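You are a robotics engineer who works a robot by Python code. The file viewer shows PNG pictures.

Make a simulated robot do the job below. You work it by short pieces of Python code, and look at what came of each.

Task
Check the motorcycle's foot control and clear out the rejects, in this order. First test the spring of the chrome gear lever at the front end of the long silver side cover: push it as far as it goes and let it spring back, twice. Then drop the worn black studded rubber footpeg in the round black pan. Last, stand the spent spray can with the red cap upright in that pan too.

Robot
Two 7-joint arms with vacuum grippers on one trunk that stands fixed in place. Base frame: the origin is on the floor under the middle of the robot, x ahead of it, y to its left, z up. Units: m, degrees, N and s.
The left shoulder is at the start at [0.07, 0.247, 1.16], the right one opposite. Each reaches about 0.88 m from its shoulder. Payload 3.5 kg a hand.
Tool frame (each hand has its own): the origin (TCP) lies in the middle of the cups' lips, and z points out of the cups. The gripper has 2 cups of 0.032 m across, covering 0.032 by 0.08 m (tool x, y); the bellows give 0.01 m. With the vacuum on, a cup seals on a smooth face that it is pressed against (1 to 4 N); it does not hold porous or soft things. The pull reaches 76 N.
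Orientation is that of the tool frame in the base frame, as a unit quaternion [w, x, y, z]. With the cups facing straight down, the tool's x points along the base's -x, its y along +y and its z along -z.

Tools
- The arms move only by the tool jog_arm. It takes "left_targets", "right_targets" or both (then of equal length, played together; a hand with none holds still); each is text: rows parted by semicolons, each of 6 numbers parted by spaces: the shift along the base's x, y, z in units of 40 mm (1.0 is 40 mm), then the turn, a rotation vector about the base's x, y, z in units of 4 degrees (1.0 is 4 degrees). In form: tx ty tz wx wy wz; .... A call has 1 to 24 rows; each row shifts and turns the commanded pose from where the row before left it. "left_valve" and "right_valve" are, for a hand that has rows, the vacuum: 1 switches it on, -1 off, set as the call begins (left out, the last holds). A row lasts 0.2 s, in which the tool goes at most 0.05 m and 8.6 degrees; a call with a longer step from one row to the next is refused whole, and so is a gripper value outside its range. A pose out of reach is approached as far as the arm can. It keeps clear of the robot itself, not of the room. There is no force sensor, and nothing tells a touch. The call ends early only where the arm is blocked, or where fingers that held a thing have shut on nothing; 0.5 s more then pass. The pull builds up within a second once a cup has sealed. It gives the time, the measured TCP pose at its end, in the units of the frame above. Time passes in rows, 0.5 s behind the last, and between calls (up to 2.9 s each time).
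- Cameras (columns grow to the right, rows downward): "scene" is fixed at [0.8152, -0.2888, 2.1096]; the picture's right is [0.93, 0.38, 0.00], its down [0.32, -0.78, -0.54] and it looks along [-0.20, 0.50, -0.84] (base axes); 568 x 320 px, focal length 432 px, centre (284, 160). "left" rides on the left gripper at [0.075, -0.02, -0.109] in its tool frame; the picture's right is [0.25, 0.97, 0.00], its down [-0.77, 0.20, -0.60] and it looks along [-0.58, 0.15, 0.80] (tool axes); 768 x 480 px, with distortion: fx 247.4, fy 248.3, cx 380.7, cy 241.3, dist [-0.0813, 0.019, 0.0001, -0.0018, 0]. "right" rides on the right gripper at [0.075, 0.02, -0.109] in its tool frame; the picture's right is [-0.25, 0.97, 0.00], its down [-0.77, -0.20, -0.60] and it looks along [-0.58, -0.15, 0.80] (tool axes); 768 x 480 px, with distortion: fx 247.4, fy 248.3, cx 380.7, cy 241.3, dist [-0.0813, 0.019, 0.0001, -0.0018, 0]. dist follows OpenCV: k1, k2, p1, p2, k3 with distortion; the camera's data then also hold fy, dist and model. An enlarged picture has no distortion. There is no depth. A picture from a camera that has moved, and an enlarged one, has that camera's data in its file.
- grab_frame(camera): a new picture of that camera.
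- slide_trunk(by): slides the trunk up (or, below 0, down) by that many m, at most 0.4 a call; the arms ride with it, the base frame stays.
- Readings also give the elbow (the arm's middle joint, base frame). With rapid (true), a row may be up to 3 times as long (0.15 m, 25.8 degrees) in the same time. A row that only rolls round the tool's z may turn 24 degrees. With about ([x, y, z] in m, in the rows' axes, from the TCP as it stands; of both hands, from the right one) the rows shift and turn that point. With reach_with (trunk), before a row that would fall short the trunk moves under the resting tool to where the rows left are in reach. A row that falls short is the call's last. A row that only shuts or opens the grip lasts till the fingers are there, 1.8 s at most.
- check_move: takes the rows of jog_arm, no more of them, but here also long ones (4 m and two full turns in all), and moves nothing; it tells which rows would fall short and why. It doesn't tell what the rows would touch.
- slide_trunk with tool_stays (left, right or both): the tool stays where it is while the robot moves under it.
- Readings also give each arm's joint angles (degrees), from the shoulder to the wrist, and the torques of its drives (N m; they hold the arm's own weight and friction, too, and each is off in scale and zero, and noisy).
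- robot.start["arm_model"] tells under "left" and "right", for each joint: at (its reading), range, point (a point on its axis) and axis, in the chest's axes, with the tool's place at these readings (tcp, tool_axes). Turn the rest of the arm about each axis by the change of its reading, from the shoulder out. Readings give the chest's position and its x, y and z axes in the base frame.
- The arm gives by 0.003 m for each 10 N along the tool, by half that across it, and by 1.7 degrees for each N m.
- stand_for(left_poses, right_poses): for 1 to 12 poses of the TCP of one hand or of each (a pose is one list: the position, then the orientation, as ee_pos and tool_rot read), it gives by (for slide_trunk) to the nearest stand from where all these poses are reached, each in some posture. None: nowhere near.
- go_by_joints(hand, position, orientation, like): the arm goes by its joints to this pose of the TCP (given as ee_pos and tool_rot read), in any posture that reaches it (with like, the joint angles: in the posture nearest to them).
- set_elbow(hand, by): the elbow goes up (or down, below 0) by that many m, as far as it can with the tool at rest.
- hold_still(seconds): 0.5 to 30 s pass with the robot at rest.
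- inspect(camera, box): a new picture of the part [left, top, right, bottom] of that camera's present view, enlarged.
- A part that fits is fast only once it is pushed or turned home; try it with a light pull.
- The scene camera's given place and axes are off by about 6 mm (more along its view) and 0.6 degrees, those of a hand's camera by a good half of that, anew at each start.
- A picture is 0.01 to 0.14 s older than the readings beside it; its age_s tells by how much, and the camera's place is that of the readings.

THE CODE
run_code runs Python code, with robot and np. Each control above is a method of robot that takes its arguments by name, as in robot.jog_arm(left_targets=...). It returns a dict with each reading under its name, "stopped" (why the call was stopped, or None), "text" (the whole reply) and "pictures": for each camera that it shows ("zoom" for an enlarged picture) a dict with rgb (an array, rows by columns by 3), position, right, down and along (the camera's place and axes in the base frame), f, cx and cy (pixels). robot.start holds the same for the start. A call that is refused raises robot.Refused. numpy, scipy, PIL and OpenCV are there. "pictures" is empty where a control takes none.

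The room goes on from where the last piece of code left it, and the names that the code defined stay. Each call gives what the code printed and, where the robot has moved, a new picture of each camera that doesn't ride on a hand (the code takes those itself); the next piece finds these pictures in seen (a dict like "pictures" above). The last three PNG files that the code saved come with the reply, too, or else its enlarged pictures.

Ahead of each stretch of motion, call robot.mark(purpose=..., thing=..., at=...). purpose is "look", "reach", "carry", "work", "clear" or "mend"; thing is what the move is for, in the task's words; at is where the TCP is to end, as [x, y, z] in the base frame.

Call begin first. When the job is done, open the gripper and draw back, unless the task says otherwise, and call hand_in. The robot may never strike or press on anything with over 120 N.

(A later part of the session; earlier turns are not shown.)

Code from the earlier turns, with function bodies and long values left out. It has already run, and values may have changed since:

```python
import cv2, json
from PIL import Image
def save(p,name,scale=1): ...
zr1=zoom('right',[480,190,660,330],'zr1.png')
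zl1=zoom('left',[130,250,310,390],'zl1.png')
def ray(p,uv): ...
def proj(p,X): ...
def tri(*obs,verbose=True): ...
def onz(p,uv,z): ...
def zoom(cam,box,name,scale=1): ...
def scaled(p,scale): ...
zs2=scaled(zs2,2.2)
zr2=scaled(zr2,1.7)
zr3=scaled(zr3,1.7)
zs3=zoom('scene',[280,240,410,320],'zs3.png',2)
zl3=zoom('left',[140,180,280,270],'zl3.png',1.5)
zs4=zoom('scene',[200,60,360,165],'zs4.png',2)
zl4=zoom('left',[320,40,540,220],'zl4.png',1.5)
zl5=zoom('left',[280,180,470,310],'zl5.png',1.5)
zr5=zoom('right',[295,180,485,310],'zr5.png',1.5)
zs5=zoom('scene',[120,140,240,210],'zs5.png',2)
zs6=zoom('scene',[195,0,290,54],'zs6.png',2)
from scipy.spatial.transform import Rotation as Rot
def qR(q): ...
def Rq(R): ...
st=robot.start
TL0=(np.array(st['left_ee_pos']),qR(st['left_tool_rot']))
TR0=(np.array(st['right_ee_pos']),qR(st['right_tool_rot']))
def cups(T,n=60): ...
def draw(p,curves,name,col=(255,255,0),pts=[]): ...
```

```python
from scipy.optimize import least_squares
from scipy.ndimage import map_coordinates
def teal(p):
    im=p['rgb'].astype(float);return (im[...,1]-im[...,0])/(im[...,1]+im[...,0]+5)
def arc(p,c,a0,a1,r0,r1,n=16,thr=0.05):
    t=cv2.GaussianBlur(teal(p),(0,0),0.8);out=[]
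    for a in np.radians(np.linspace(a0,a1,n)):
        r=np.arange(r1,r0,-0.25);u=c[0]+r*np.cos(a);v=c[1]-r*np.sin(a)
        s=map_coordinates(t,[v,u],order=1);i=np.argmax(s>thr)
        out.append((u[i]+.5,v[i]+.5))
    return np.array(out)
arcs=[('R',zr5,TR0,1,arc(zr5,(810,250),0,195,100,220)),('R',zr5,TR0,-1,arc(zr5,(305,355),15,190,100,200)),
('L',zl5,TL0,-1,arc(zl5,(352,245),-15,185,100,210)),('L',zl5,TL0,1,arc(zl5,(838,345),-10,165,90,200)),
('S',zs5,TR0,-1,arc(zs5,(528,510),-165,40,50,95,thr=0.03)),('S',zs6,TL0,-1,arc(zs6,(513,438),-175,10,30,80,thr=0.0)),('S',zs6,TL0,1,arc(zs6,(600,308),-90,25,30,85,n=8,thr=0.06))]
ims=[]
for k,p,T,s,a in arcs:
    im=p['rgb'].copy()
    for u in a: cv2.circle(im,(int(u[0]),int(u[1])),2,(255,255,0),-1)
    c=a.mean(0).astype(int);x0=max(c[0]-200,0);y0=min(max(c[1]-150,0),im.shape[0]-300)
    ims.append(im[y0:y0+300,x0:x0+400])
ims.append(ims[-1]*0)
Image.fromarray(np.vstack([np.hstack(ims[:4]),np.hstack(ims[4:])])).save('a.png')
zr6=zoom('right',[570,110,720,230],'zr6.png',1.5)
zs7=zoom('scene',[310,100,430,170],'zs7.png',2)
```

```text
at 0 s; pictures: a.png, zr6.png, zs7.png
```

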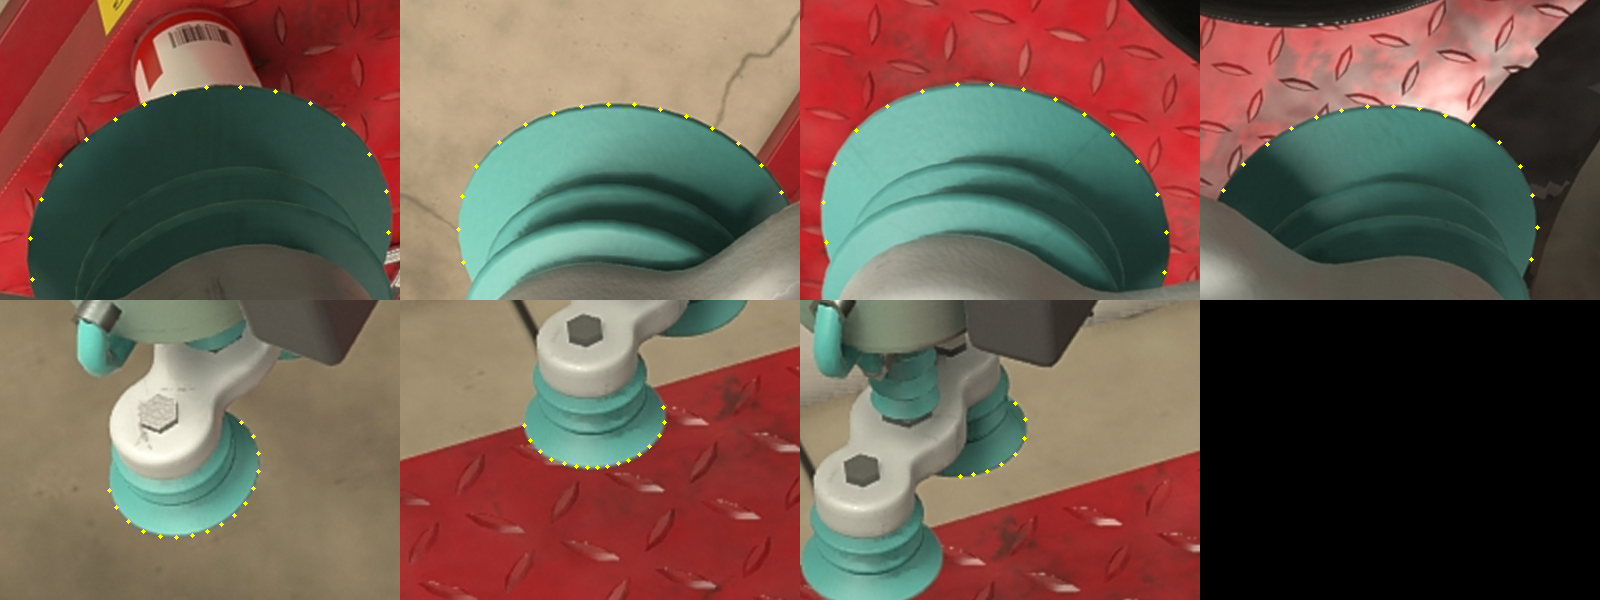

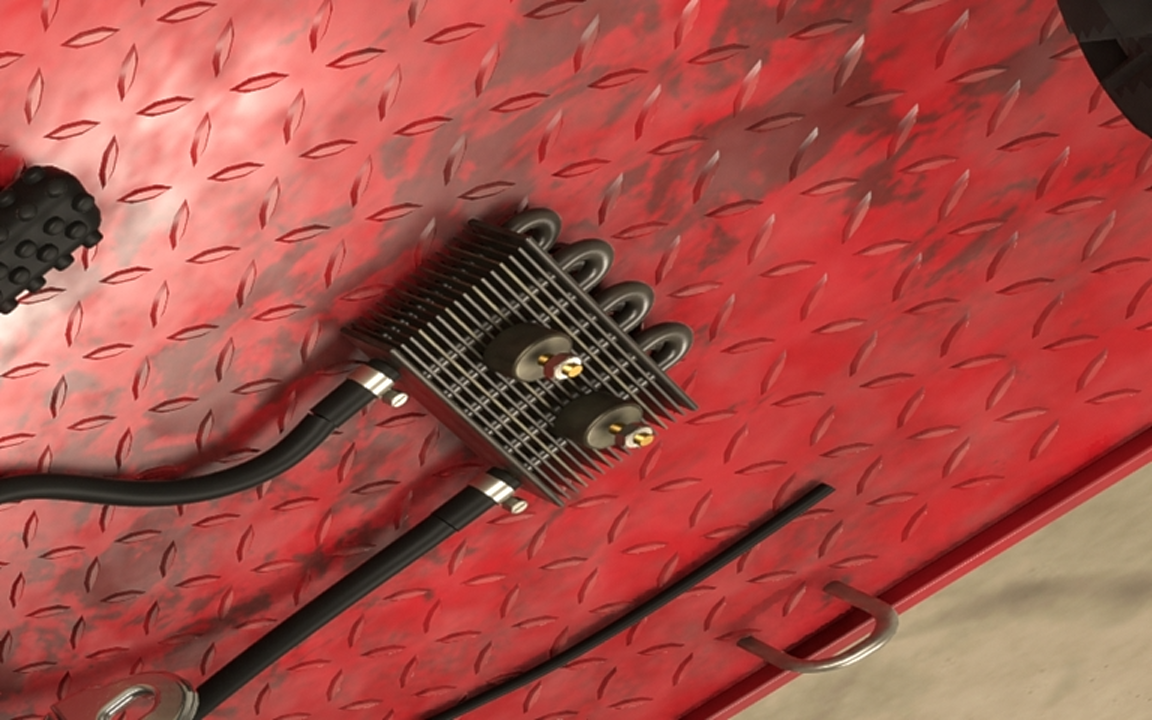

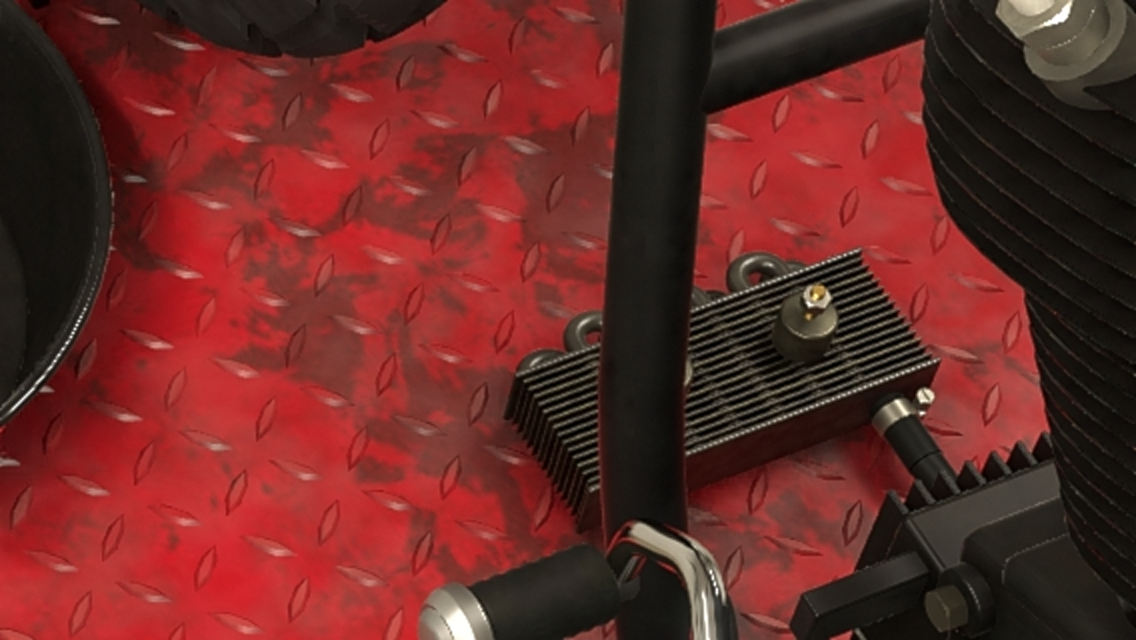

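```python
def corr(p,x):
    # x: offset in camera axes (3), rotvec in camera axes (3)
    C=np.c_[p['right'],p['down'],p['along']]
    q=dict(p);q['position']=p['position']+C@x[:3]
    C2=C@Rot.from_rotvec(x[3:]).as_matrix()
    q['right'],q['down'],q['along']=C2.T
    return q
P={'toe':[('S',zs2,(373,184)),('R',zr2,(842,260)),('L',zl1,(511,204))],
'can':[('S',zs3,(353,265)),('L',zl3,(353,446))],
'ring1':[('S',zs3,(694,150)),('L',zl3,(1035,481)),('R',zr5,(1072,177))],
'ring2':[('L',zl3,(1086,582)),('R',zr5,(1120,240))],
'torx':[('S',zs3,(846,531)),('L',zl3,(744,598))],
'stand':[('S',zs3,(246,101)),('L',zl3,(767,170))],
'brass':[('S',zs7,(818,292)),('R',zr6,(646,438))],
'screw':[('S',zs7,(926,396)),('R',zr6,(519,507))],
'cc1':[('S',zs7,(861,250)),('R',zr6,(697,408))],
'cc2':[('S',zs7,(939,361)),('R',zr6,(562,505))],
'cc3':[('S',zs7,(515,376)),('R',zr6,(528,238))],
'chock':[('S',zs4,(771,102)),('L',zl4,(771,652))],
'chock2':[('S',zs4,(760,249)),('L',zl4,(709,563))],
'post1':[('S',zs4,(494,66)),('L',zl4,(921,311))],
'post2':[('S',zs4,(553,140)),('L',zl4,(787,406))],
'crank':[('S',zs4,(286,147)),('L',zl4,(795,39))],
'bolt':[('S',zs2,(1163,452)),('L',zl1,(417,457))],
'bolt2':[('S',zs2,(893,157)),('R',zr2,(990,775))],
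}
def lin(p,uv,X):
    o,d=ray(p,uv);e=X-o;return np.cross(d,e)/np.linalg.norm(e)
def bundle():
    names=list(P)
    X0=[tri(*[(p,uv) for k,p,uv in P[n]],verbose=False) for n in names]
    def res(v):
        c={'S':v[:6],'L':v[6:12],'R':v[12:18]};r=[]
        for k,sp,sr in(('S',.006,.6),('L',.0035,.35),('R',.0035,.35)):
            r+=list(c[k][:3]/sp)+list(c[k][3:]/np.radians(sr))
        for i,n in enumerate(names):
            X=v[18+3*i:21+3*i]
            for k,p,uv in P[n]: r+=list(lin(corr(p,c[k]),uv,X)/0.001)
        for k,p,T,s,a in arcs:
            q=corr(p,c[k])
            for uv in a:
                o,d=ray(q,uv);o=T[1].T@(o-T[0]);d=T[1].T@d;X=o-d*o[2]/d[2]
                r.append((np.hypot(X[0],X[1]-s*.024)-.016)/(0.0015 if k=='S' else 0.0003))
        return np.array(r)
    s=least_squares(res,np.r_[np.zeros(18),np.ravel(X0)],loss='soft_l1',f_scale=2,x_scale=0.01)
    v=s.x;CAL={'S':v[:6],'L':v[6:12],'R':v[12:18]}
    for k in CAL: print(k,CAL[k][:3]*1000,np.degrees(CAL[k][3:]))
    out={}
    for n in names:
        print(n,end=' ');out[n]=tri(*[(corr(p,CAL[k]),uv) for k,p,uv in P[n]])
    return CAL,out
CAL,PT=bundle()
```

```text
S [-2.1522  5.215  -4.6096] [0.184  0.121  0.0803]
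L [ 1.7148 -0.6404  2.0559] [-0.1119 -0.0453  0.2388]
R [-2.9763 -2.2449  9.0505] [ 0.3492  0.1644 -0.118 ]
toe [0.7677 0.3694 1.0742] res mm [np.float64(1.0), np.float64(1.4), np.float64(1.3)]
can [0.7588 0.1104 0.8929] res mm [np.float64(0.4), np.float64(0.4)]
ring1 [0.8668 0.2666 0.7224] res mm [np.float64(0.2), np.float64(0.6), np.float64(0.5)]
ring2 [0.9139 0.2919 0.732 ] res mm [np.float64(0.3), np.float64(0.3)]
torx [0.9643 0.1356 0.7327] res mm [np.float64(1.1), np.float64(1.1)]
stand [0.6911 0.1961 0.7785] res mm [np.float64(0.3), np.float64(0.3)]
brass [0.8515 0.7772 0.7853] res mm [np.float64(0.5), np.float64(0.5)]
screw [0.9081 0.7722 0.7461] res mm [np.float64(0.2), np.float64(0.2)]
cc1 [0.8642 0.8345 0.7505] res mm [np.float64(0.6), np.float64(0.6)]
cc2 [0.9086 0.7885 0.7512] res mm [np.float64(0.6), np.float64(0.6)]
cc3 [0.7445 0.7132 0.752 ] res mm [np.float64(0.5), np.float64(0.5)]
chock [0.4816 0.844  0.8745] res mm [np.float64(0.1), np.float64(0.1)]
chock2 [0.4817 0.8471 0.7286] res mm [np.float64(0.4), np.float64(0.4)]
post1 [0.2872 0.8447 0.8313] res mm [np.float64(0.5), np.float64(0.5)]
post2 [0.35   0.7967 0.8335] res mm [np.float64(0.1), np.float64(0.1)]
crank [0.2032 0.7072 0.8574] res mm [np.float64(0.5), np.float64(0.5)]
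bolt [0.9907 0.3202 1.1499] res mm [np.float64(0.8), np.float64(0.8)]
bolt2 [0.9056 0.406  1.1178] res mm [np.float64(0.6), np.float64(0.6)]
at 0 s; pictures: none, as the robot has not moved
```

```python
S=lambda p:corr(p,CAL['S']);Lc=lambda p:corr(p,CAL['L']);Rc=lambda p:corr(p,CAL['R'])
print('peg cap');a=tri((S(zs2),(243,590)),(Rc(zr2),(158,473)),(Lc(zl1),(236,198)))
def plane(p,u1,u2):
    o,d1=ray(p,u1);o,d2=ray(p,u2);n=np.cross(d1,d2);return o,n/np.linalg.norm(n)
# lift edge direction
e1=onz(Lc(zl3),(0,513),.72);e2=onz(Lc(zl4),(528,0),.72);print(e1,e2,np.degrees(np.arctan2(*(e2-e1)[[1,0]])))
print(onz(S(zs3),(88,150),.72),onz(S(zs3),(241,505),.72),onz(S(zs4),(60,0),.72))
F=(e2-e1)/np.linalg.norm(e2-e1);I=np.array([F[1],-F[0],0]);Z=np.array([0,0,1.]);print(F,I)
B=np.array([F,I,Z])
print('toe',B@PT['toe'],'pegcap',B@a)
for n,obs in {'toe rubber inner':[(S(zs2),(545,130)),(Rc(zr2),(990,345))],'bend top':[(S(zs2),(585,78)),(Rc(zr2),(1078,470))],'bend2':[(S(zs2),(648,130)),(Rc(zr2),(1020,625))],'plate corner':[(S(zs2),(668,432)),(Rc(zr2),(635,692))],'plate corner2':[(S(zs2),(675,512)),(Rc(zr2),(512,742)),(Lc(zl1),(378,322))],'plate c3':[(S(zs2),(615,350)),(Rc(zr2),(597,460))],'stop':[(S(zs2),(747,165)),(Rc(zr2),(925,560))]}.items():
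    print(n,end=' ');X=tri(*obs);print('    bike',B@X)
def fitcircle(obs,x0):
    def res(v):
        return [np.hypot(*(onz(p,uv,v[2])[:2]-v[:2]))-v[3] for p,uvs in obs for uv in uvs]
    s=least_squares(res,x0);print(s.x,np.round(s.fun*1000,1));return s.x
rim=fitcircle([(S(zs4),[(288,390),(550,174),(813,385),(545,595),(345,253),(750,245)]),(Lc(zl4),[(229,400),(510,101),(762,350),(480,664),(660,593),(330,180)])],[.5,.65,.8,.14])
bot=fitcircle([(S(zs4),[(349,455),(555,291),(755,450),(375,378),(680,327)]),(Lc(zl4),[(291,385),(497,170),(673,355),(480,578),(620,507),(370,217)])],[.5,.65,.73,.12])
```

```text
peg cap
[0.7731 0.2153 1.0958] res mm [np.float64(0.8), np.float64(1.2), np.float64(0.7)]
[ 1.0072 -0.2016  0.72  ] [0.2076 0.5998 0.72  ] 134.93749282861535
[0.6322 0.1732 0.72  ] [0.7422 0.0609 0.72  ] [-0.0821  0.8861  0.72  ]
[-0.7063  0.7079  0.    ] [0.7079 0.7063 0.    ]
toe [-0.2808  0.8044  1.0742] pegcap [-0.3937  0.6994  1.0958]
toe rubber inner [0.8094 0.4119 1.0687] res mm [np.float64(0.5), np.float64(0.5)]
    bike [-0.2801  0.8639  1.0687]
bend top [0.816  0.4094 1.1029] res mm [np.float64(0.7), np.float64(0.7)]
    bike [-0.2865  0.8668  1.1029]
bend2 [0.837  0.3863 1.1244] res mm [np.float64(1.4), np.float64(1.4)]
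    bike [-0.3178  0.8653  1.1244]
plate corner [0.8674 0.3159 1.1025] res mm [np.float64(10.3), np.float64(10.3)]
    bike [-0.389   0.8371  1.1025]
plate corner2 [0.876  0.2889 1.1078] res mm [np.float64(10.2), np.float64(8.8), np.float64(2.6)]
    bike [-0.4142  0.8241  1.1078]
plate c3 [0.8501 0.3503 1.0514] res mm [np.float64(4.5), np.float64(4.5)]
    bike [-0.3525  0.8492  1.0514]
stop [0.8694 0.4094 1.0818] res mm [np.float64(3.1), np.float64(3.1)]
    bike [-0.3243  0.9046  1.0818]
[0.4133 0.6402 0.8046 0.1647] [ 0.4  0.8 -1.1  2.1  1.4  0.2 -0.5 -0.6 -1.5 -0.4  0.8 -1.7]
[0.4134 0.6398 0.7259 0.1317] [ 1.3 -0.2 -0.2 -0.  -0.6 -0.4 -0.6 -0.5  0.2  1.1 -0.3]
at 0 s; pictures: none, as the robot has not moved
```

```python
AM=st['arm_model']
def fk(q,hand='left',chest=None):
    m=AM[hand];R=np.eye(3);t=np.zeros(3);pts=[];axs=[]
    for i in range(7):
        p=np.array(m['point'][i]);a=np.array(m['axis'][i]);a=a/np.linalg.norm(a)
        pts.append(R@p+t);axs.append(R@a)
        Ri=Rot.from_rotvec(a*np.radians(q[i]-m['at'][i])).as_matrix()
        t=t+R@(p-Ri@p);R=R@Ri
    c=np.array(chest if chest is not None else st['chest position'])
    return R@np.array(m['tcp'])+t+c,R@np.array(m['tool_axes']).T,np.array(pts)+c,np.array(axs)
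p,R,pts,axs=fk(st['left_joint angles']);print(p,np.linalg.norm(pts[3]-pts[1]),np.linalg.norm(pts[5]-pts[3]))
for q in([90,0,0,2,0,0,0],[90,0,0,20,0,0,0],[90,0,-90,20,0,-90,0]):
    p,R,pts,axs=fk(q);print(q,p,R[:,2],np.linalg.norm(pts[5]-pts[1]));print(np.c_[pts,axs])
zs8=zoom('scene',[290,170,385,224],'zs8.png',2.4)
zr8=zoom('right',[560,200,768,480],'zr8.png',1.5)
zl8=zoom('left',[150,280,300,380],'zl8.png',1.7)
```

```text
[0.3503 0.5445 1.2914] 0.35862416176459816 0.31193502528571554
[90, 0, 0, 2, 0, 0, 0] [0.9511 0.2453 1.1414] [ 0.9994  0.0001 -0.0348] 0.6918800265243087
[[ 0.0694  0.1728  1.1598  0.     -1.     -0.0002]
 [ 0.0694  0.2453  1.1598 -0.0001 -0.0002  1.    ]
 [ 0.1766  0.2452  1.1598 -1.      0.     -0.    ]
 [ 0.4267  0.2453  1.1286  0.      1.      0.0002]
 [ 0.6836  0.2452  1.1508  0.0349 -0.0002  0.9994]
 [ 0.7612  0.2453  1.148  -0.     -1.     -0.0002]
 [ 0.8161  0.2453  1.1461 -0.9994 -0.0001  0.0348]]
[90, 0, 0, 20, 0, 0, 0] [0.9293 0.2453 0.9787] [ 0.9397  0.0001 -0.3419] 0.6912220310989572
[[ 0.0694  0.1728  1.1598  0.     -1.     -0.0002]
 [ 0.0694  0.2453  1.1598 -0.0001 -0.0002  1.    ]
 [ 0.1766  0.2452  1.1598 -1.      0.     -0.    ]
 [ 0.4267  0.2453  1.1286  0.      1.      0.0002]
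 [ 0.6778  0.2453  1.0703  0.342  -0.0002  0.9397]
 [ 0.7508  0.2453  1.0437 -0.     -1.     -0.0002]
 [ 0.8025  0.2453  1.0249 -0.9397 -0.0001  0.3419]]
[90, 0, -90, 20, 0, -90, 0] [0.6858 0.5399 1.16  ] [-0.3419  0.9397  0.0002] 0.6912128780896042
[[ 0.0694  0.1728  1.1598  0.     -1.     -0.0002]
 [ 0.0694  0.2453  1.1598 -0.0001 -0.0002  1.    ]
 [ 0.1766  0.2452  1.1598 -1.      0.     -0.    ]
 [ 0.4267  0.2764  1.1599 -0.0001 -0.0002  1.    ]
 [ 0.6778  0.3348  1.1599  0.342  -0.9397 -0.0002]
 [ 0.7508  0.3613  1.16    0.0001  0.0002 -1.    ]
 [ 0.732   0.413   1.16    0.3419 -0.9397 -0.0002]]
at 0 s; pictures: zs8.png, zr8.png, zl8.png
```

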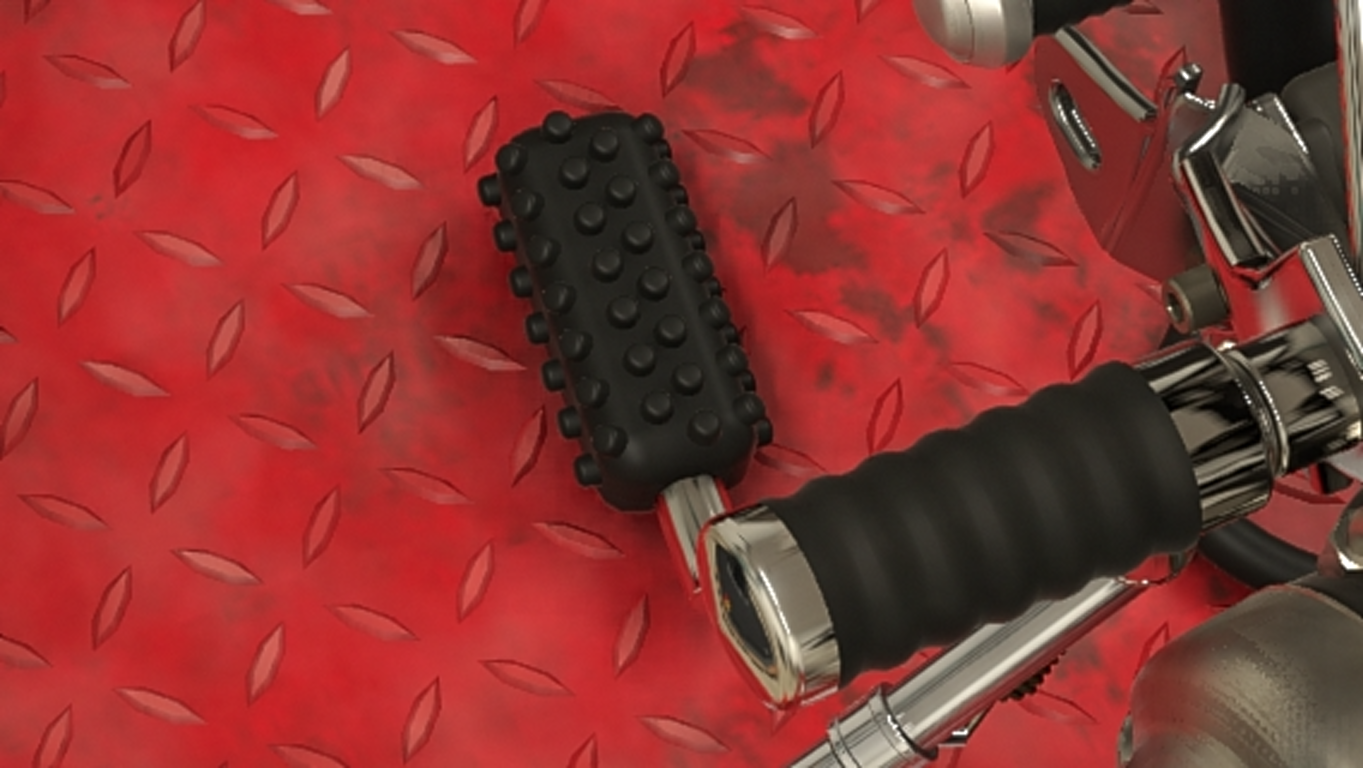

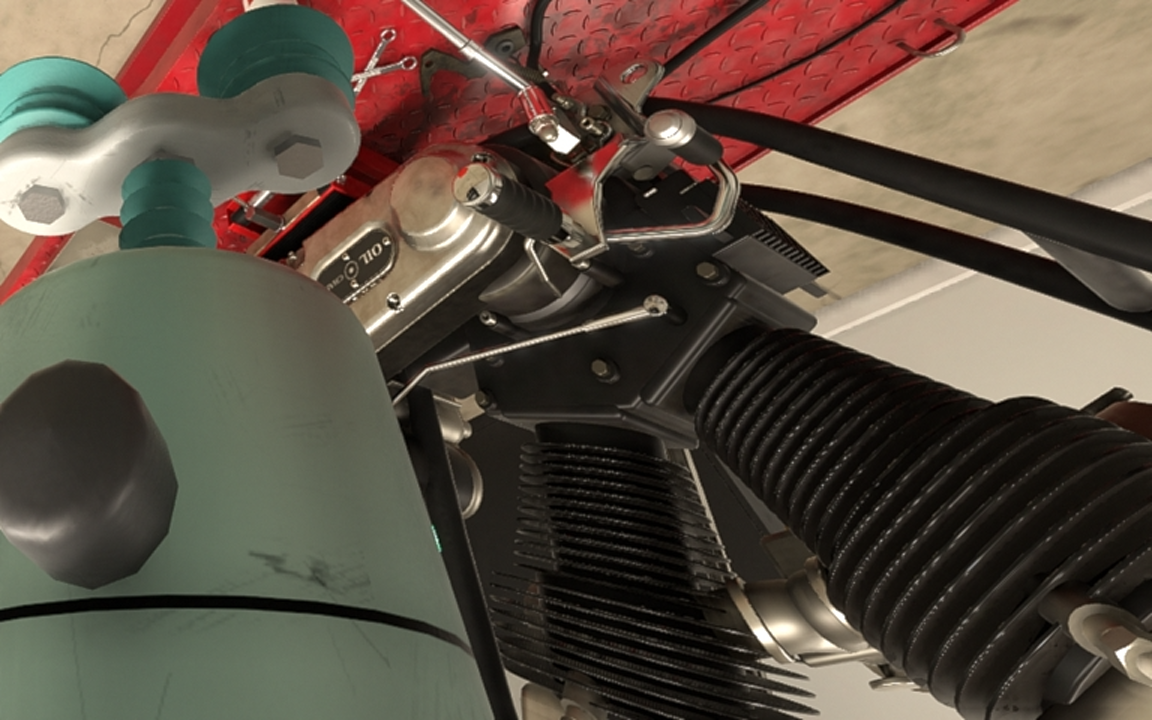

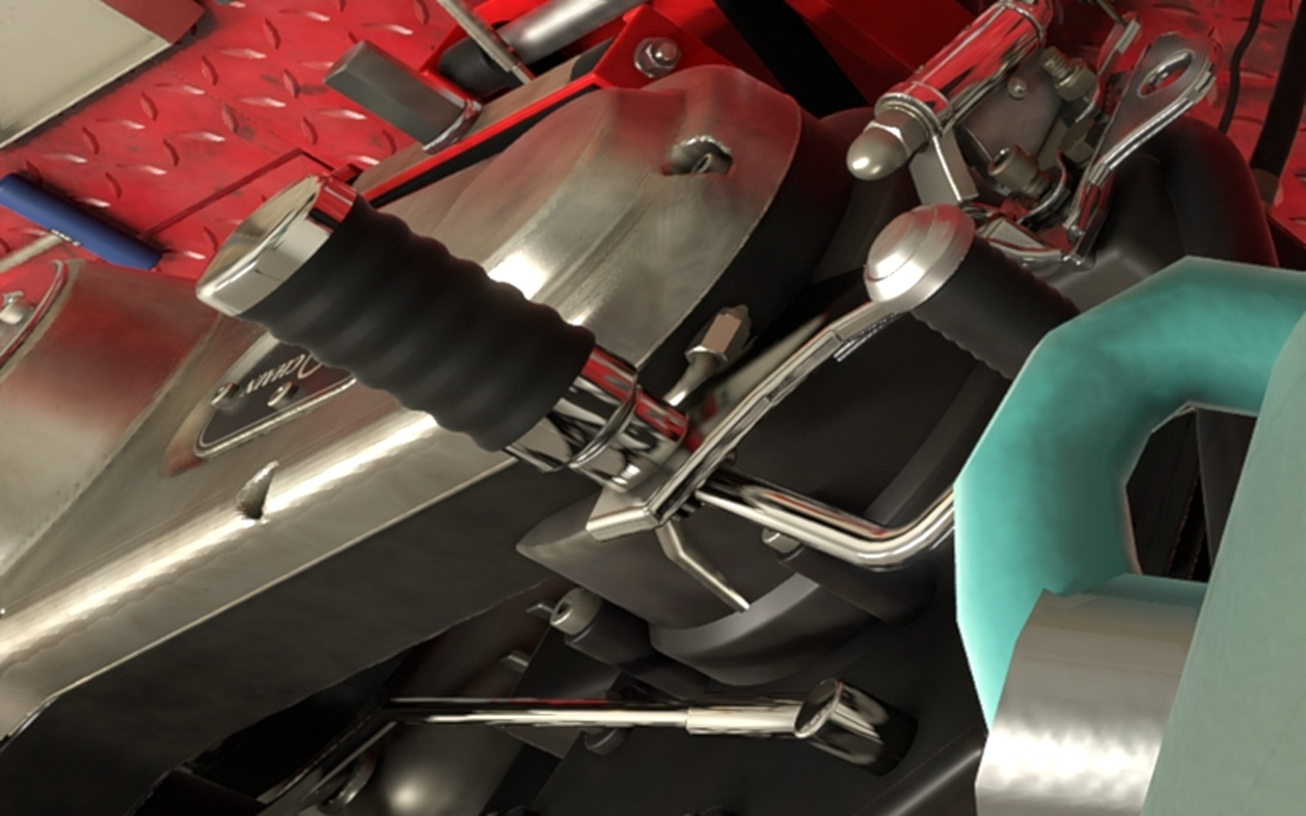

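```python
M={}
for n,obs in {
'plate top front':[(S(zs2),(660,432)),(Rc(zr2),(633,688)),(Lc(zl8),(648,515))],
'plate top rear':[(S(zs2),(672,512)),(Rc(zr2),(512,742)),(Lc(zl8),(588,525))],
'slot':[(S(zs2),(460,270)),(Rc(zr2),(735,76)),(Lc(zl8),(1165,75))],
'acorn':[(Rc(zr2),(435,298)),(Lc(zl8),(868,160))],
'plug':[(S(zs7),(1060,35)),(Rc(zr8),(1115,640))],
'studA':[(S(zs8),(603,140)),(Rc(zr3),(820,383))],
'studB':[(S(zs8),(704,425)),(Rc(zr3),(546,599))],
'studC':[(S(zs8),(557,123)),(Rc(zr3),(803,325))],
'studD':[(S(zs8),(658,404)),(Rc(zr3),(561,553))],
'studE':[(S(zs8),(608,261)),(Rc(zr3),(696,445))],
'studF':[(S(zs8),(607,440)),(Rc(zr3),(526,545))],
'studG':[(S(zs8),(510,157)),(Rc(zr3),(803,325))],
'studH':[(S(zs8),(574,169)),(Rc(zr3),(789,370))],
'studI':[(S(zs8),(527,203)),(Rc(zr3),(753,361))],
}.items():
    print(n,end=' ');X=tri(*obs);print('    bike',B@X);M[n]=X
# frame downtube: intersect planes
def line2(pa,pb):
    (o1,n1),(o2,n2)=pa,pb;d=np.cross(n1,n2);d/=np.linalg.norm(d)
    X=np.linalg.solve(np.array([n1,n2,d]),[n1@o1,n2@o2,0]);return X,d
X,d=line2(plane(S(zs7),(644,500),(672,10)),plane(Rc(zr8),(760,130),(1140,236)))
for z in(1.05,1.1,1.2,1.3,1.4,1.5):print(z,B@(X+d*(z-X[2])/d[2]))
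# toe peg axis, footpeg axis
X,d=line2(plane(S(zs2),(400,178),(540,132)),plane(Rc(zr2),(868,274),(985,340)));print(B@d,[B@(X+d*(i-I@X)/(I@d)) for i in(.81,.86)])
X,d=line2(plane(S(zs2),(270,580),(505,490)),plane(Rc(zr2),(190,485),(410,597)));print(B@d,[B@(X+d*(i-I@X)/(I@d)) for i in(.71,.84)])
```

```text
plate top front [0.8623 0.3101 1.1087] res mm [np.float64(10.1), np.float64(11.6), np.float64(3.0)]
    bike [-0.3896  0.8294  1.1087]
plate top rear [0.8749 0.2882 1.1077] res mm [np.float64(9.8), np.float64(9.2), np.float64(1.4)]
    bike [-0.4139  0.8229  1.1077]
slot [0.7975 0.4132 0.9737] res mm [np.float64(0.3), np.float64(0.1), np.float64(0.3)]
    bike [-0.2708  0.8564  0.9737]
acorn [0.8278 0.3272 1.004 ] res mm [np.float64(0.6), np.float64(0.6)]
    bike [-0.3531  0.8171  1.004 ]
plug [0.8722 0.4085 1.3633] res mm [np.float64(0.3), np.float64(0.3)]
    bike [-0.3269  0.906   1.3633]
studA [0.6852 0.4963 0.7683] res mm [np.float64(3.0), np.float64(3.0)]
    bike [-0.1326  0.8356  0.7683]
studB [0.7339 0.4312 0.7652] res mm [np.float64(3.7), np.float64(3.7)]
    bike [-0.2131  0.824   0.7652]
studC [0.6722 0.4999 0.7567] res mm [np.float64(0.1), np.float64(0.1)]
    bike [-0.1209  0.8289  0.7567]
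studD [0.7213 0.4344 0.7626] res mm [np.float64(4.2), np.float64(4.2)]
    bike [-0.202   0.8174  0.7626]
studE [0.697  0.4673 0.7636] res mm [np.float64(4.0), np.float64(4.0)]
    bike [-0.1615  0.8234  0.7636]
studF [0.7131 0.4189 0.7683] res mm [np.float64(5.7), np.float64(5.7)]
    bike [-0.2071  0.8007  0.7683]
studG [0.665  0.4827 0.7728] res mm [np.float64(5.2), np.float64(5.2)]
    bike [-0.128   0.8117  0.7728]
studH [0.6806 0.4885 0.7648] res mm [np.float64(3.8), np.float64(3.8)]
    bike [-0.135   0.8268  0.7648]
studI [0.6731 0.4732 0.7699] res mm [np.float64(5.1), np.float64(5.1)]
    bike [-0.1404  0.8107  0.7699]
1.05 [-0.2491  0.8995  1.05  ]
1.1 [-0.227   0.9047  1.1   ]
1.2 [-0.1827  0.9149  1.2   ]
1.3 [-0.1385  0.9251  1.3   ]
1.4 [-0.0942  0.9354  1.4   ]
1.5 [-0.05    0.9456  1.5   ]
[-0.0264 -0.9898  0.1403] [array([-0.2812,  0.81  ,  1.0745]), array([-0.2798,  0.86  ,  1.0674])]
[ 0.     -0.9995  0.0323] [array([-0.3934,  0.71  ,  1.0967]), array([-0.3934,  0.84  ,  1.0925])]
at 0 s; pictures: none, as the robot has not moved
```

```python
cols={'c2':([(510,157),(557,297),(607,440)],[(752,298),(612,411),(481,523)]),
'c3':([(557,123),(608,261),(658,404)],[(803,325),(661,439),(527,546)]),
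'c4':([(603,140),(654,281),(704,425)],[(790,371),(650,482),(517,590)]),
'c5':([(652,126),(701,265),(752,408)],[(823,383),(681,494),(548,600)]),
'c1':([(483,190),(530,327),(580,470)],[(716,273),(579,388),(449,498)])}
ST={}
for k,(a,b) in cols.items():
    print(k);ST[k]=np.array([tri((S(zs8),u),(Rc(zr3),v)) for u,v in zip(a,b)])
pegc=(ST['c3'].mean(0)+ST['c4'].mean(0))/2;pd=ST['c3'][0]-ST['c3'][2]+ST['c4'][0]-ST['c4'][2];pd/=np.linalg.norm(pd);print(pegc,pd)
D=np.diag([-1.,1,-1])
def Rz(a):return Rot.from_rotvec([0,0,np.radians(a)]).as_matrix()
def Rv(ax,a):return Rot.from_rotvec(np.array(ax)/np.linalg.norm(ax)*np.radians(a)).as_matrix()
def W(f,i,z):return f*F+i*I+z*Z
def rows(p0,R0,p1,R1,n=1):
    d=(np.array(p1)-p0)/0.04/n;w=np.degrees(Rot.from_matrix(R1@R0.T).as_rotvec())/4/n
    return [np.r_[d,w]]*n
def txt(rs):return '; '.join(' '.join('%.4f'%x for x in r) for r in rs)
for name,p,R in [('lever vert',W(-.28,.83,1.087)-.024*np.array([1,0,0]),Rz(-90)@D),('lever tilt',W(-.28,.83,1.087),Rv([0,1,0],-25)@D),('peg',pegc,Rz(35)@D),('can',PT['can']-.024*np.array([.98,-.19,0]),Rz(79)@D),('can2',PT['can']+[0,0,.15]-.024*np.array([.98,-.19,0]),Rz(79)@D),('pan',[.41,.64,.77],Rz(35)@D)]:
    r=robot.stand_for(left_poses=[list(map(float,list(p)+Rq(R)))]);print(name,r['text'])
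```

```text
c2
[0.6636 0.4894 0.7497] res mm [np.float64(0.6), np.float64(0.6)]
[0.6877 0.4561 0.7487] res mm [np.float64(0.4), np.float64(0.4)]
[0.7123 0.4217 0.7504] res mm [np.float64(0.2), np.float64(0.2)]
c3
[0.6722 0.4999 0.7567] res mm [np.float64(0.1), np.float64(0.1)]
[0.6969 0.4672 0.7553] res mm [np.float64(0.2), np.float64(0.2)]
[0.7212 0.4338 0.7546] res mm [np.float64(0.1), np.float64(0.1)]
c4
[0.6847 0.499  0.7571] res mm [np.float64(0.4), np.float64(0.4)]
[0.7094 0.4661 0.7555] res mm [np.float64(0.2), np.float64(0.2)]
[0.7337 0.4314 0.7568] res mm [np.float64(0.0), np.float64(0.0)]
c5
[0.6942 0.5132 0.7492] res mm [np.float64(0.5), np.float64(0.5)]
[0.7185 0.479  0.7493] res mm [np.float64(0.4), np.float64(0.4)]
[0.7429 0.4446 0.7499] res mm [np.float64(0.4), np.float64(0.4)]
c1
[0.6588 0.4856 0.7368] res mm [np.float64(0.1), np.float64(0.1)]
[0.683  0.4518 0.7375] res mm [np.float64(0.1), np.float64(0.1)]
[0.7077 0.418  0.7378] res mm [np.float64(0.0), np.float64(0.0)]
[0.703  0.4662 0.756 ] [-0.5913  0.8063  0.0146]
lever vert by: None
lever tilt by: 0.1
peg by: None
can by: None
can2 by: None
pan by: 0.0
at 0 s; pictures: scene
```

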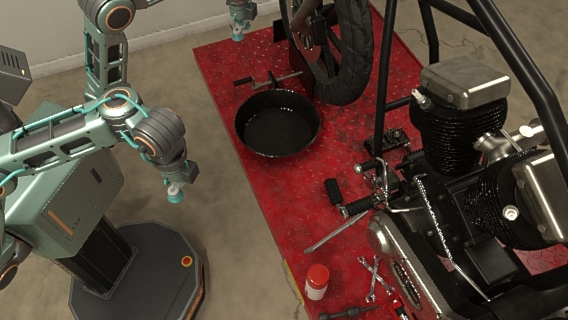

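```python
SH=np.array([0.0694,0.2453,0]);
def lean(p,a,sh=SH):
    d=np.array(p)-sh;d[2]=0;return Rv(np.cross(d,Z),a)
def sf(p,R,hand='left'):
    return robot.stand_for(**{hand+'_poses':[list(map(float,list(p)+Rq(R)))]})['text']
for name,p,R in [('peg',pegc,Rz(36)@D),('peg180',pegc,Rz(36-180)@D),('can',PT['can']-.024*np.array([.98,-.19,0]),Rz(79)@D),('can-',PT['can']-.024*np.array([.98,-.19,0]),Rz(-101)@D)]:
    print(name,[(a,sf(p,lean(p,a)@R)) for a in(0,2,4,7,10,15)])
for r in(.6,.62,.64,.66,.67,.68,.69):
    p=np.array([.0694+r,.2453,.97]);print(r,sf(p,D),robot.check_move(left_targets=txt(rows(*TL0,p,D)))['text'])
```

```text
peg [(0, 'by: None'), (2, 'by: None'), (4, 'by: -0.2'), (7, 'by: -0.2'), (10, 'by: -0.2'), (15, 'by: -0.2')]
peg180 [(0, 'by: None'), (2, 'by: None'), (4, 'by: -0.2'), (7, 'by: -0.2'), (10, 'by: -0.2'), (15, 'by: -0.2')]
can [(0, 'by: None'), (2, 'by: None'), (4, 'by: None'), (7, 'by: -0.1'), (10, 'by: 0.0'), (15, 'by: 0.0')]
can- [(0, 'by: None'), (2, 'by: None'), (4, 'by: None'), (7, 'by: -0.1'), (10, 'by: 0.0'), (15, 'by: 0.0')]
0.6 by: 0.0 every row is in reach
0.62 by: 0.0 every row is in reach
0.64 by: 0.0 every row is in reach
0.66 by: None every row is in reach
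0.67 by: None every row is in reach
0.68 by: None every row is in reach
0.69 by: None every row is in reach
at 0 s; pictures: scene
```

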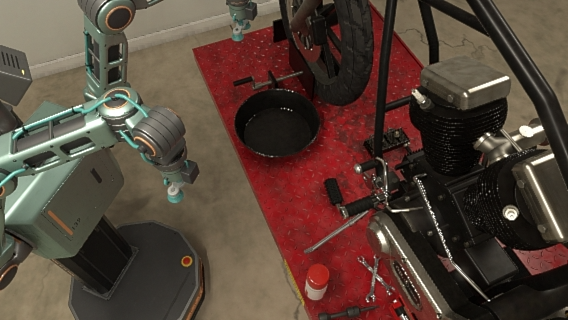

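```python
def circ(c,ax,r,n=50):
    ax=np.array(ax)/np.linalg.norm(ax);u=np.cross(ax,[0.3,0.5,0.81]);u/=np.linalg.norm(u);v=np.cross(ax,u);a=np.linspace(0,2*np.pi,n)
    return c+r*(np.outer(np.cos(a),u)+np.outer(np.sin(a),v))
PIV=np.array([-.3935,1.093]);TOE=np.array([-.2805,1.072]);LR=np.linalg.norm(TOE-PIV);A0=np.degrees(np.arctan2(*(TOE-PIV)[::-1]));print(LR,A0)
def toe(th,i):
    a=np.radians(A0-th);return W(PIV[0]+LR*np.cos(a),i,PIV[1]+LR*np.sin(a))
Rlev=Rv(np.cross(-F,Z),22)@Rv(np.cross(I,Z),6)@Rz(-45)@D
print(B@Rlev)
nlev=np.sin(np.radians(22))*F+np.cos(np.radians(22))*Z
def press(th): return toe(th,.837)+.015*nlev-.024*Rlev[:,1]
cur=[circ(toe(0,i),I,r) for i,r in((.812,.0155),(.82,.013),(.86,.013))]+cups((press(0),Rlev))
draw(S(zs2),cur,'a.png');draw(Rc(zr2),cur,'b.png')
def ease(n,ramp=3):
    v=np.array([min(1,(i+.6)/ramp,(n-i-.4)/ramp) for i in range(n)]);return np.r_[0,np.cumsum(v)/v.sum()]
def bez(ctrl,n=400):
    from math import comb
    c=np.array(ctrl);k=len(c)-1;t=np.linspace(0,1,n)[:,None]
    return sum(comb(k,i)*t**i*(1-t)**(k-i)*c[i] for i in range(k+1))
def plan(curve,R0,R1,step=.04,rot=(0,1),ramp=3,dstep=7.5):
    s=np.r_[0,np.cumsum(np.linalg.norm(np.diff(curve,axis=0),axis=1))];w=Rot.from_matrix(R1@R0.T).as_rotvec()
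    for n in range(1,100):
        e=ease(n,ramp);ps=np.array([np.interp(e*s[-1],s,curve[:,k]) for k in range(3)]).T
        er=np.clip((e-rot[0])/(rot[1]-rot[0]),0,1)
        if np.diff(e).max()*s[-1]<=step and np.diff(er).max()*np.degrees(np.linalg.norm(w))<=dstep:break
    return [np.r_[(ps[i+1]-ps[i])/.04,np.degrees(w)*(er[i+1]-er[i])/4] for i in range(n)]
hover=press(0)+.018*nlev
cmd=[TL0[0].copy(),TL0[1].copy()]
rs=plan(bez([cmd[0],hover+.09*nlev-.02*I,hover]),cmd[1],Rlev,step=.045,rot=(0,.9))
print(hover,len(rs),robot.check_move(left_targets=txt(rs))['text'])
print(robot.check_move(left_targets=txt(rs+rows(hover,Rlev,press(35),Rlev,3)))['text'])
for th in(0,15,30):print(np.linalg.norm(press(th)-.19*Rlev[:,2]-[.0694,.2453,1.16]))
```

```text
0.11493476410555682 -10.52778611996351
[[ 0.9271  0.0402 -0.3726]
 [-0.0011  0.9945  0.1045]
 [-0.3747  0.0965 -0.9221]]
[0.7657 0.3839 1.1003] 14 every row is in reach
every row is in reach
0.6665993174876189
0.6676378051639528
0.6739378733640002
at 0 s; pictures: scene, a.png, b.png
```

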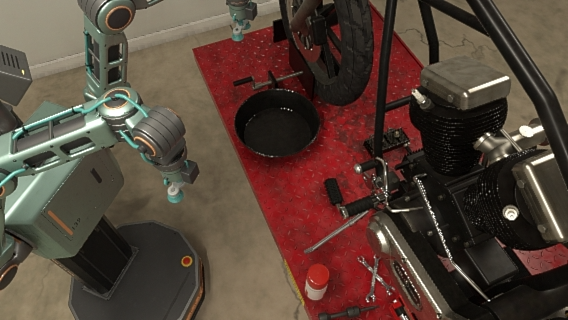

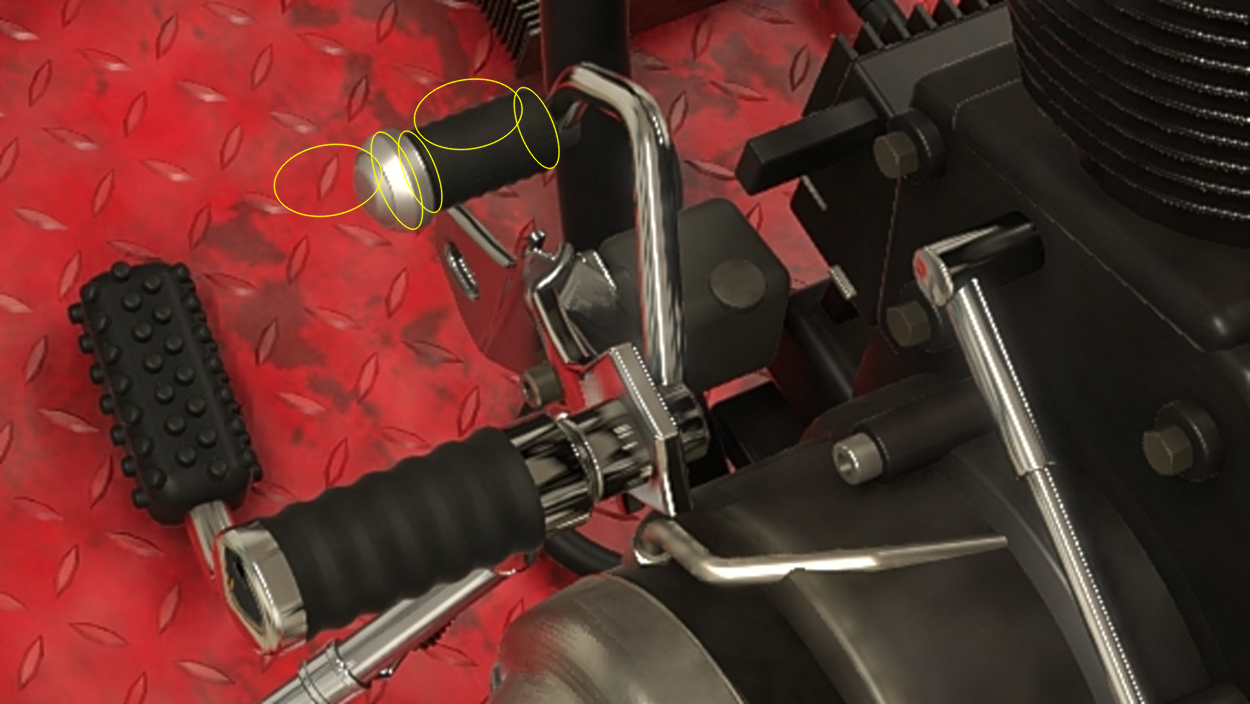

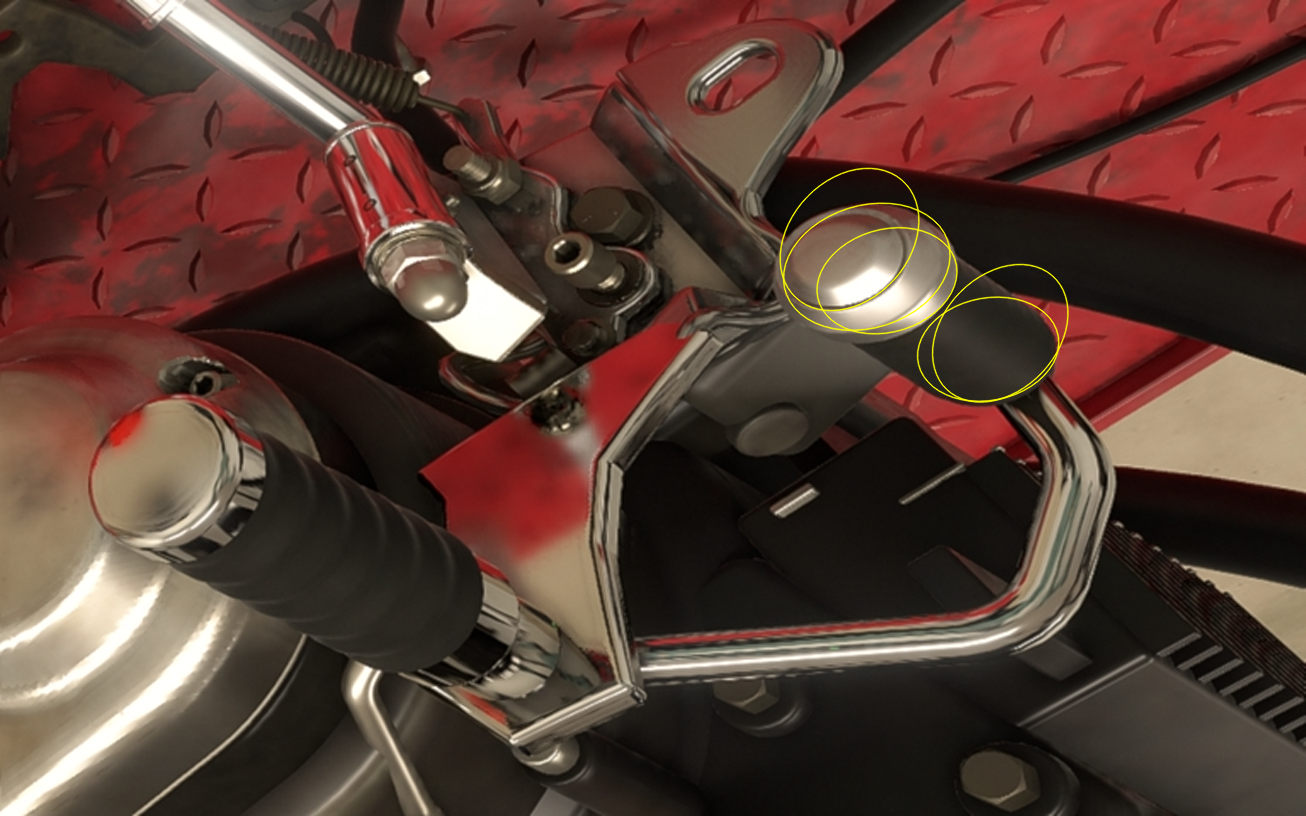

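```python
LOG=[]
def go(rs,valve=None,**kw):
    if valve is not None:kw['left_valve']=valve
    r=robot.jog_arm(left_targets=txt(rs),**kw)
    for x in rs:
        cmd[0]=cmd[0]+.04*x[:3];cmd[1]=Rot.from_rotvec(np.radians(4*x[3:])).as_matrix()@cmd[1]
    rep(r);return r
def rep(r):
    global last
    last=r;LOG.append(r)
    p=np.array(r['left_ee_pos']);R=qR(r['left_tool_rot'])
    print(r['text'])
    print('cmd',cmd[0],'err tool mm',R.T@(p-cmd[0])*1000,'rot err',np.degrees(Rot.from_matrix(cmd[1].T@R).as_rotvec()))
def mark(purpose,thing,at):robot.mark(purpose=purpose,thing=thing,at=[round(float(x),4) for x in at])
mark('reach','chrome gear lever',hover)
r=go(rs)
za=zoom('scene',[335,150,430,225],'a.png',2.2)
zb=zoom('right',[500,220,628,310],'b.png',1.7)
zc=zoom('left',[260,130,520,330],'c.png',1.5)
```

```text
t: 3.3
left_ee_pos: [0.7668, 0.3836, 1.101]
left_tool_rot: [0.197, 0.365, 0.91, -0.026]
left_joint angles: [115.7, 17.8, -9.2, 30.5, -41.5, -62.2, -23.2]
left_joint torques: [22.57, -3.51, 0.82, -7.0, -0.13, 0.33, -0.02]
left_elbow: [0.3877, 0.363, 1.2783]
right_ee_pos: [0.4584, 0.0299, 1.3331]
right_tool_rot: [-0.001, 0.001, 1.0, 0.0]
right_joint angles: [163.6, -17.2, 37.1, 63.8, 49.4, -94.2, -9.1]
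right_joint torques: [11.31, 10.58, -0.62, -6.85, -0.06, -0.04, -0.08]
right_elbow: [0.1857, -0.1234, 1.4758]
left joints allow a turn about the tool's z of: [160.0, -270.0]
trunk travel left (down, up): [-0.656, 0.184]
chest position: [-0.0005, -0.001, 1.1598]
chest axes: [[1.0, 0.0001, -0.0001], [-0.0001, 1.0, -0.0003], [0.0001, 0.0003, 1.0]]
cmd [0.7657 0.3839 1.1003] err tool mm [-1.1748  0.6439 -0.2322] rot err [-0.043  -0.143  -0.1201]
at 3 s; pictures: scene, a.png, b.png, c.png
```

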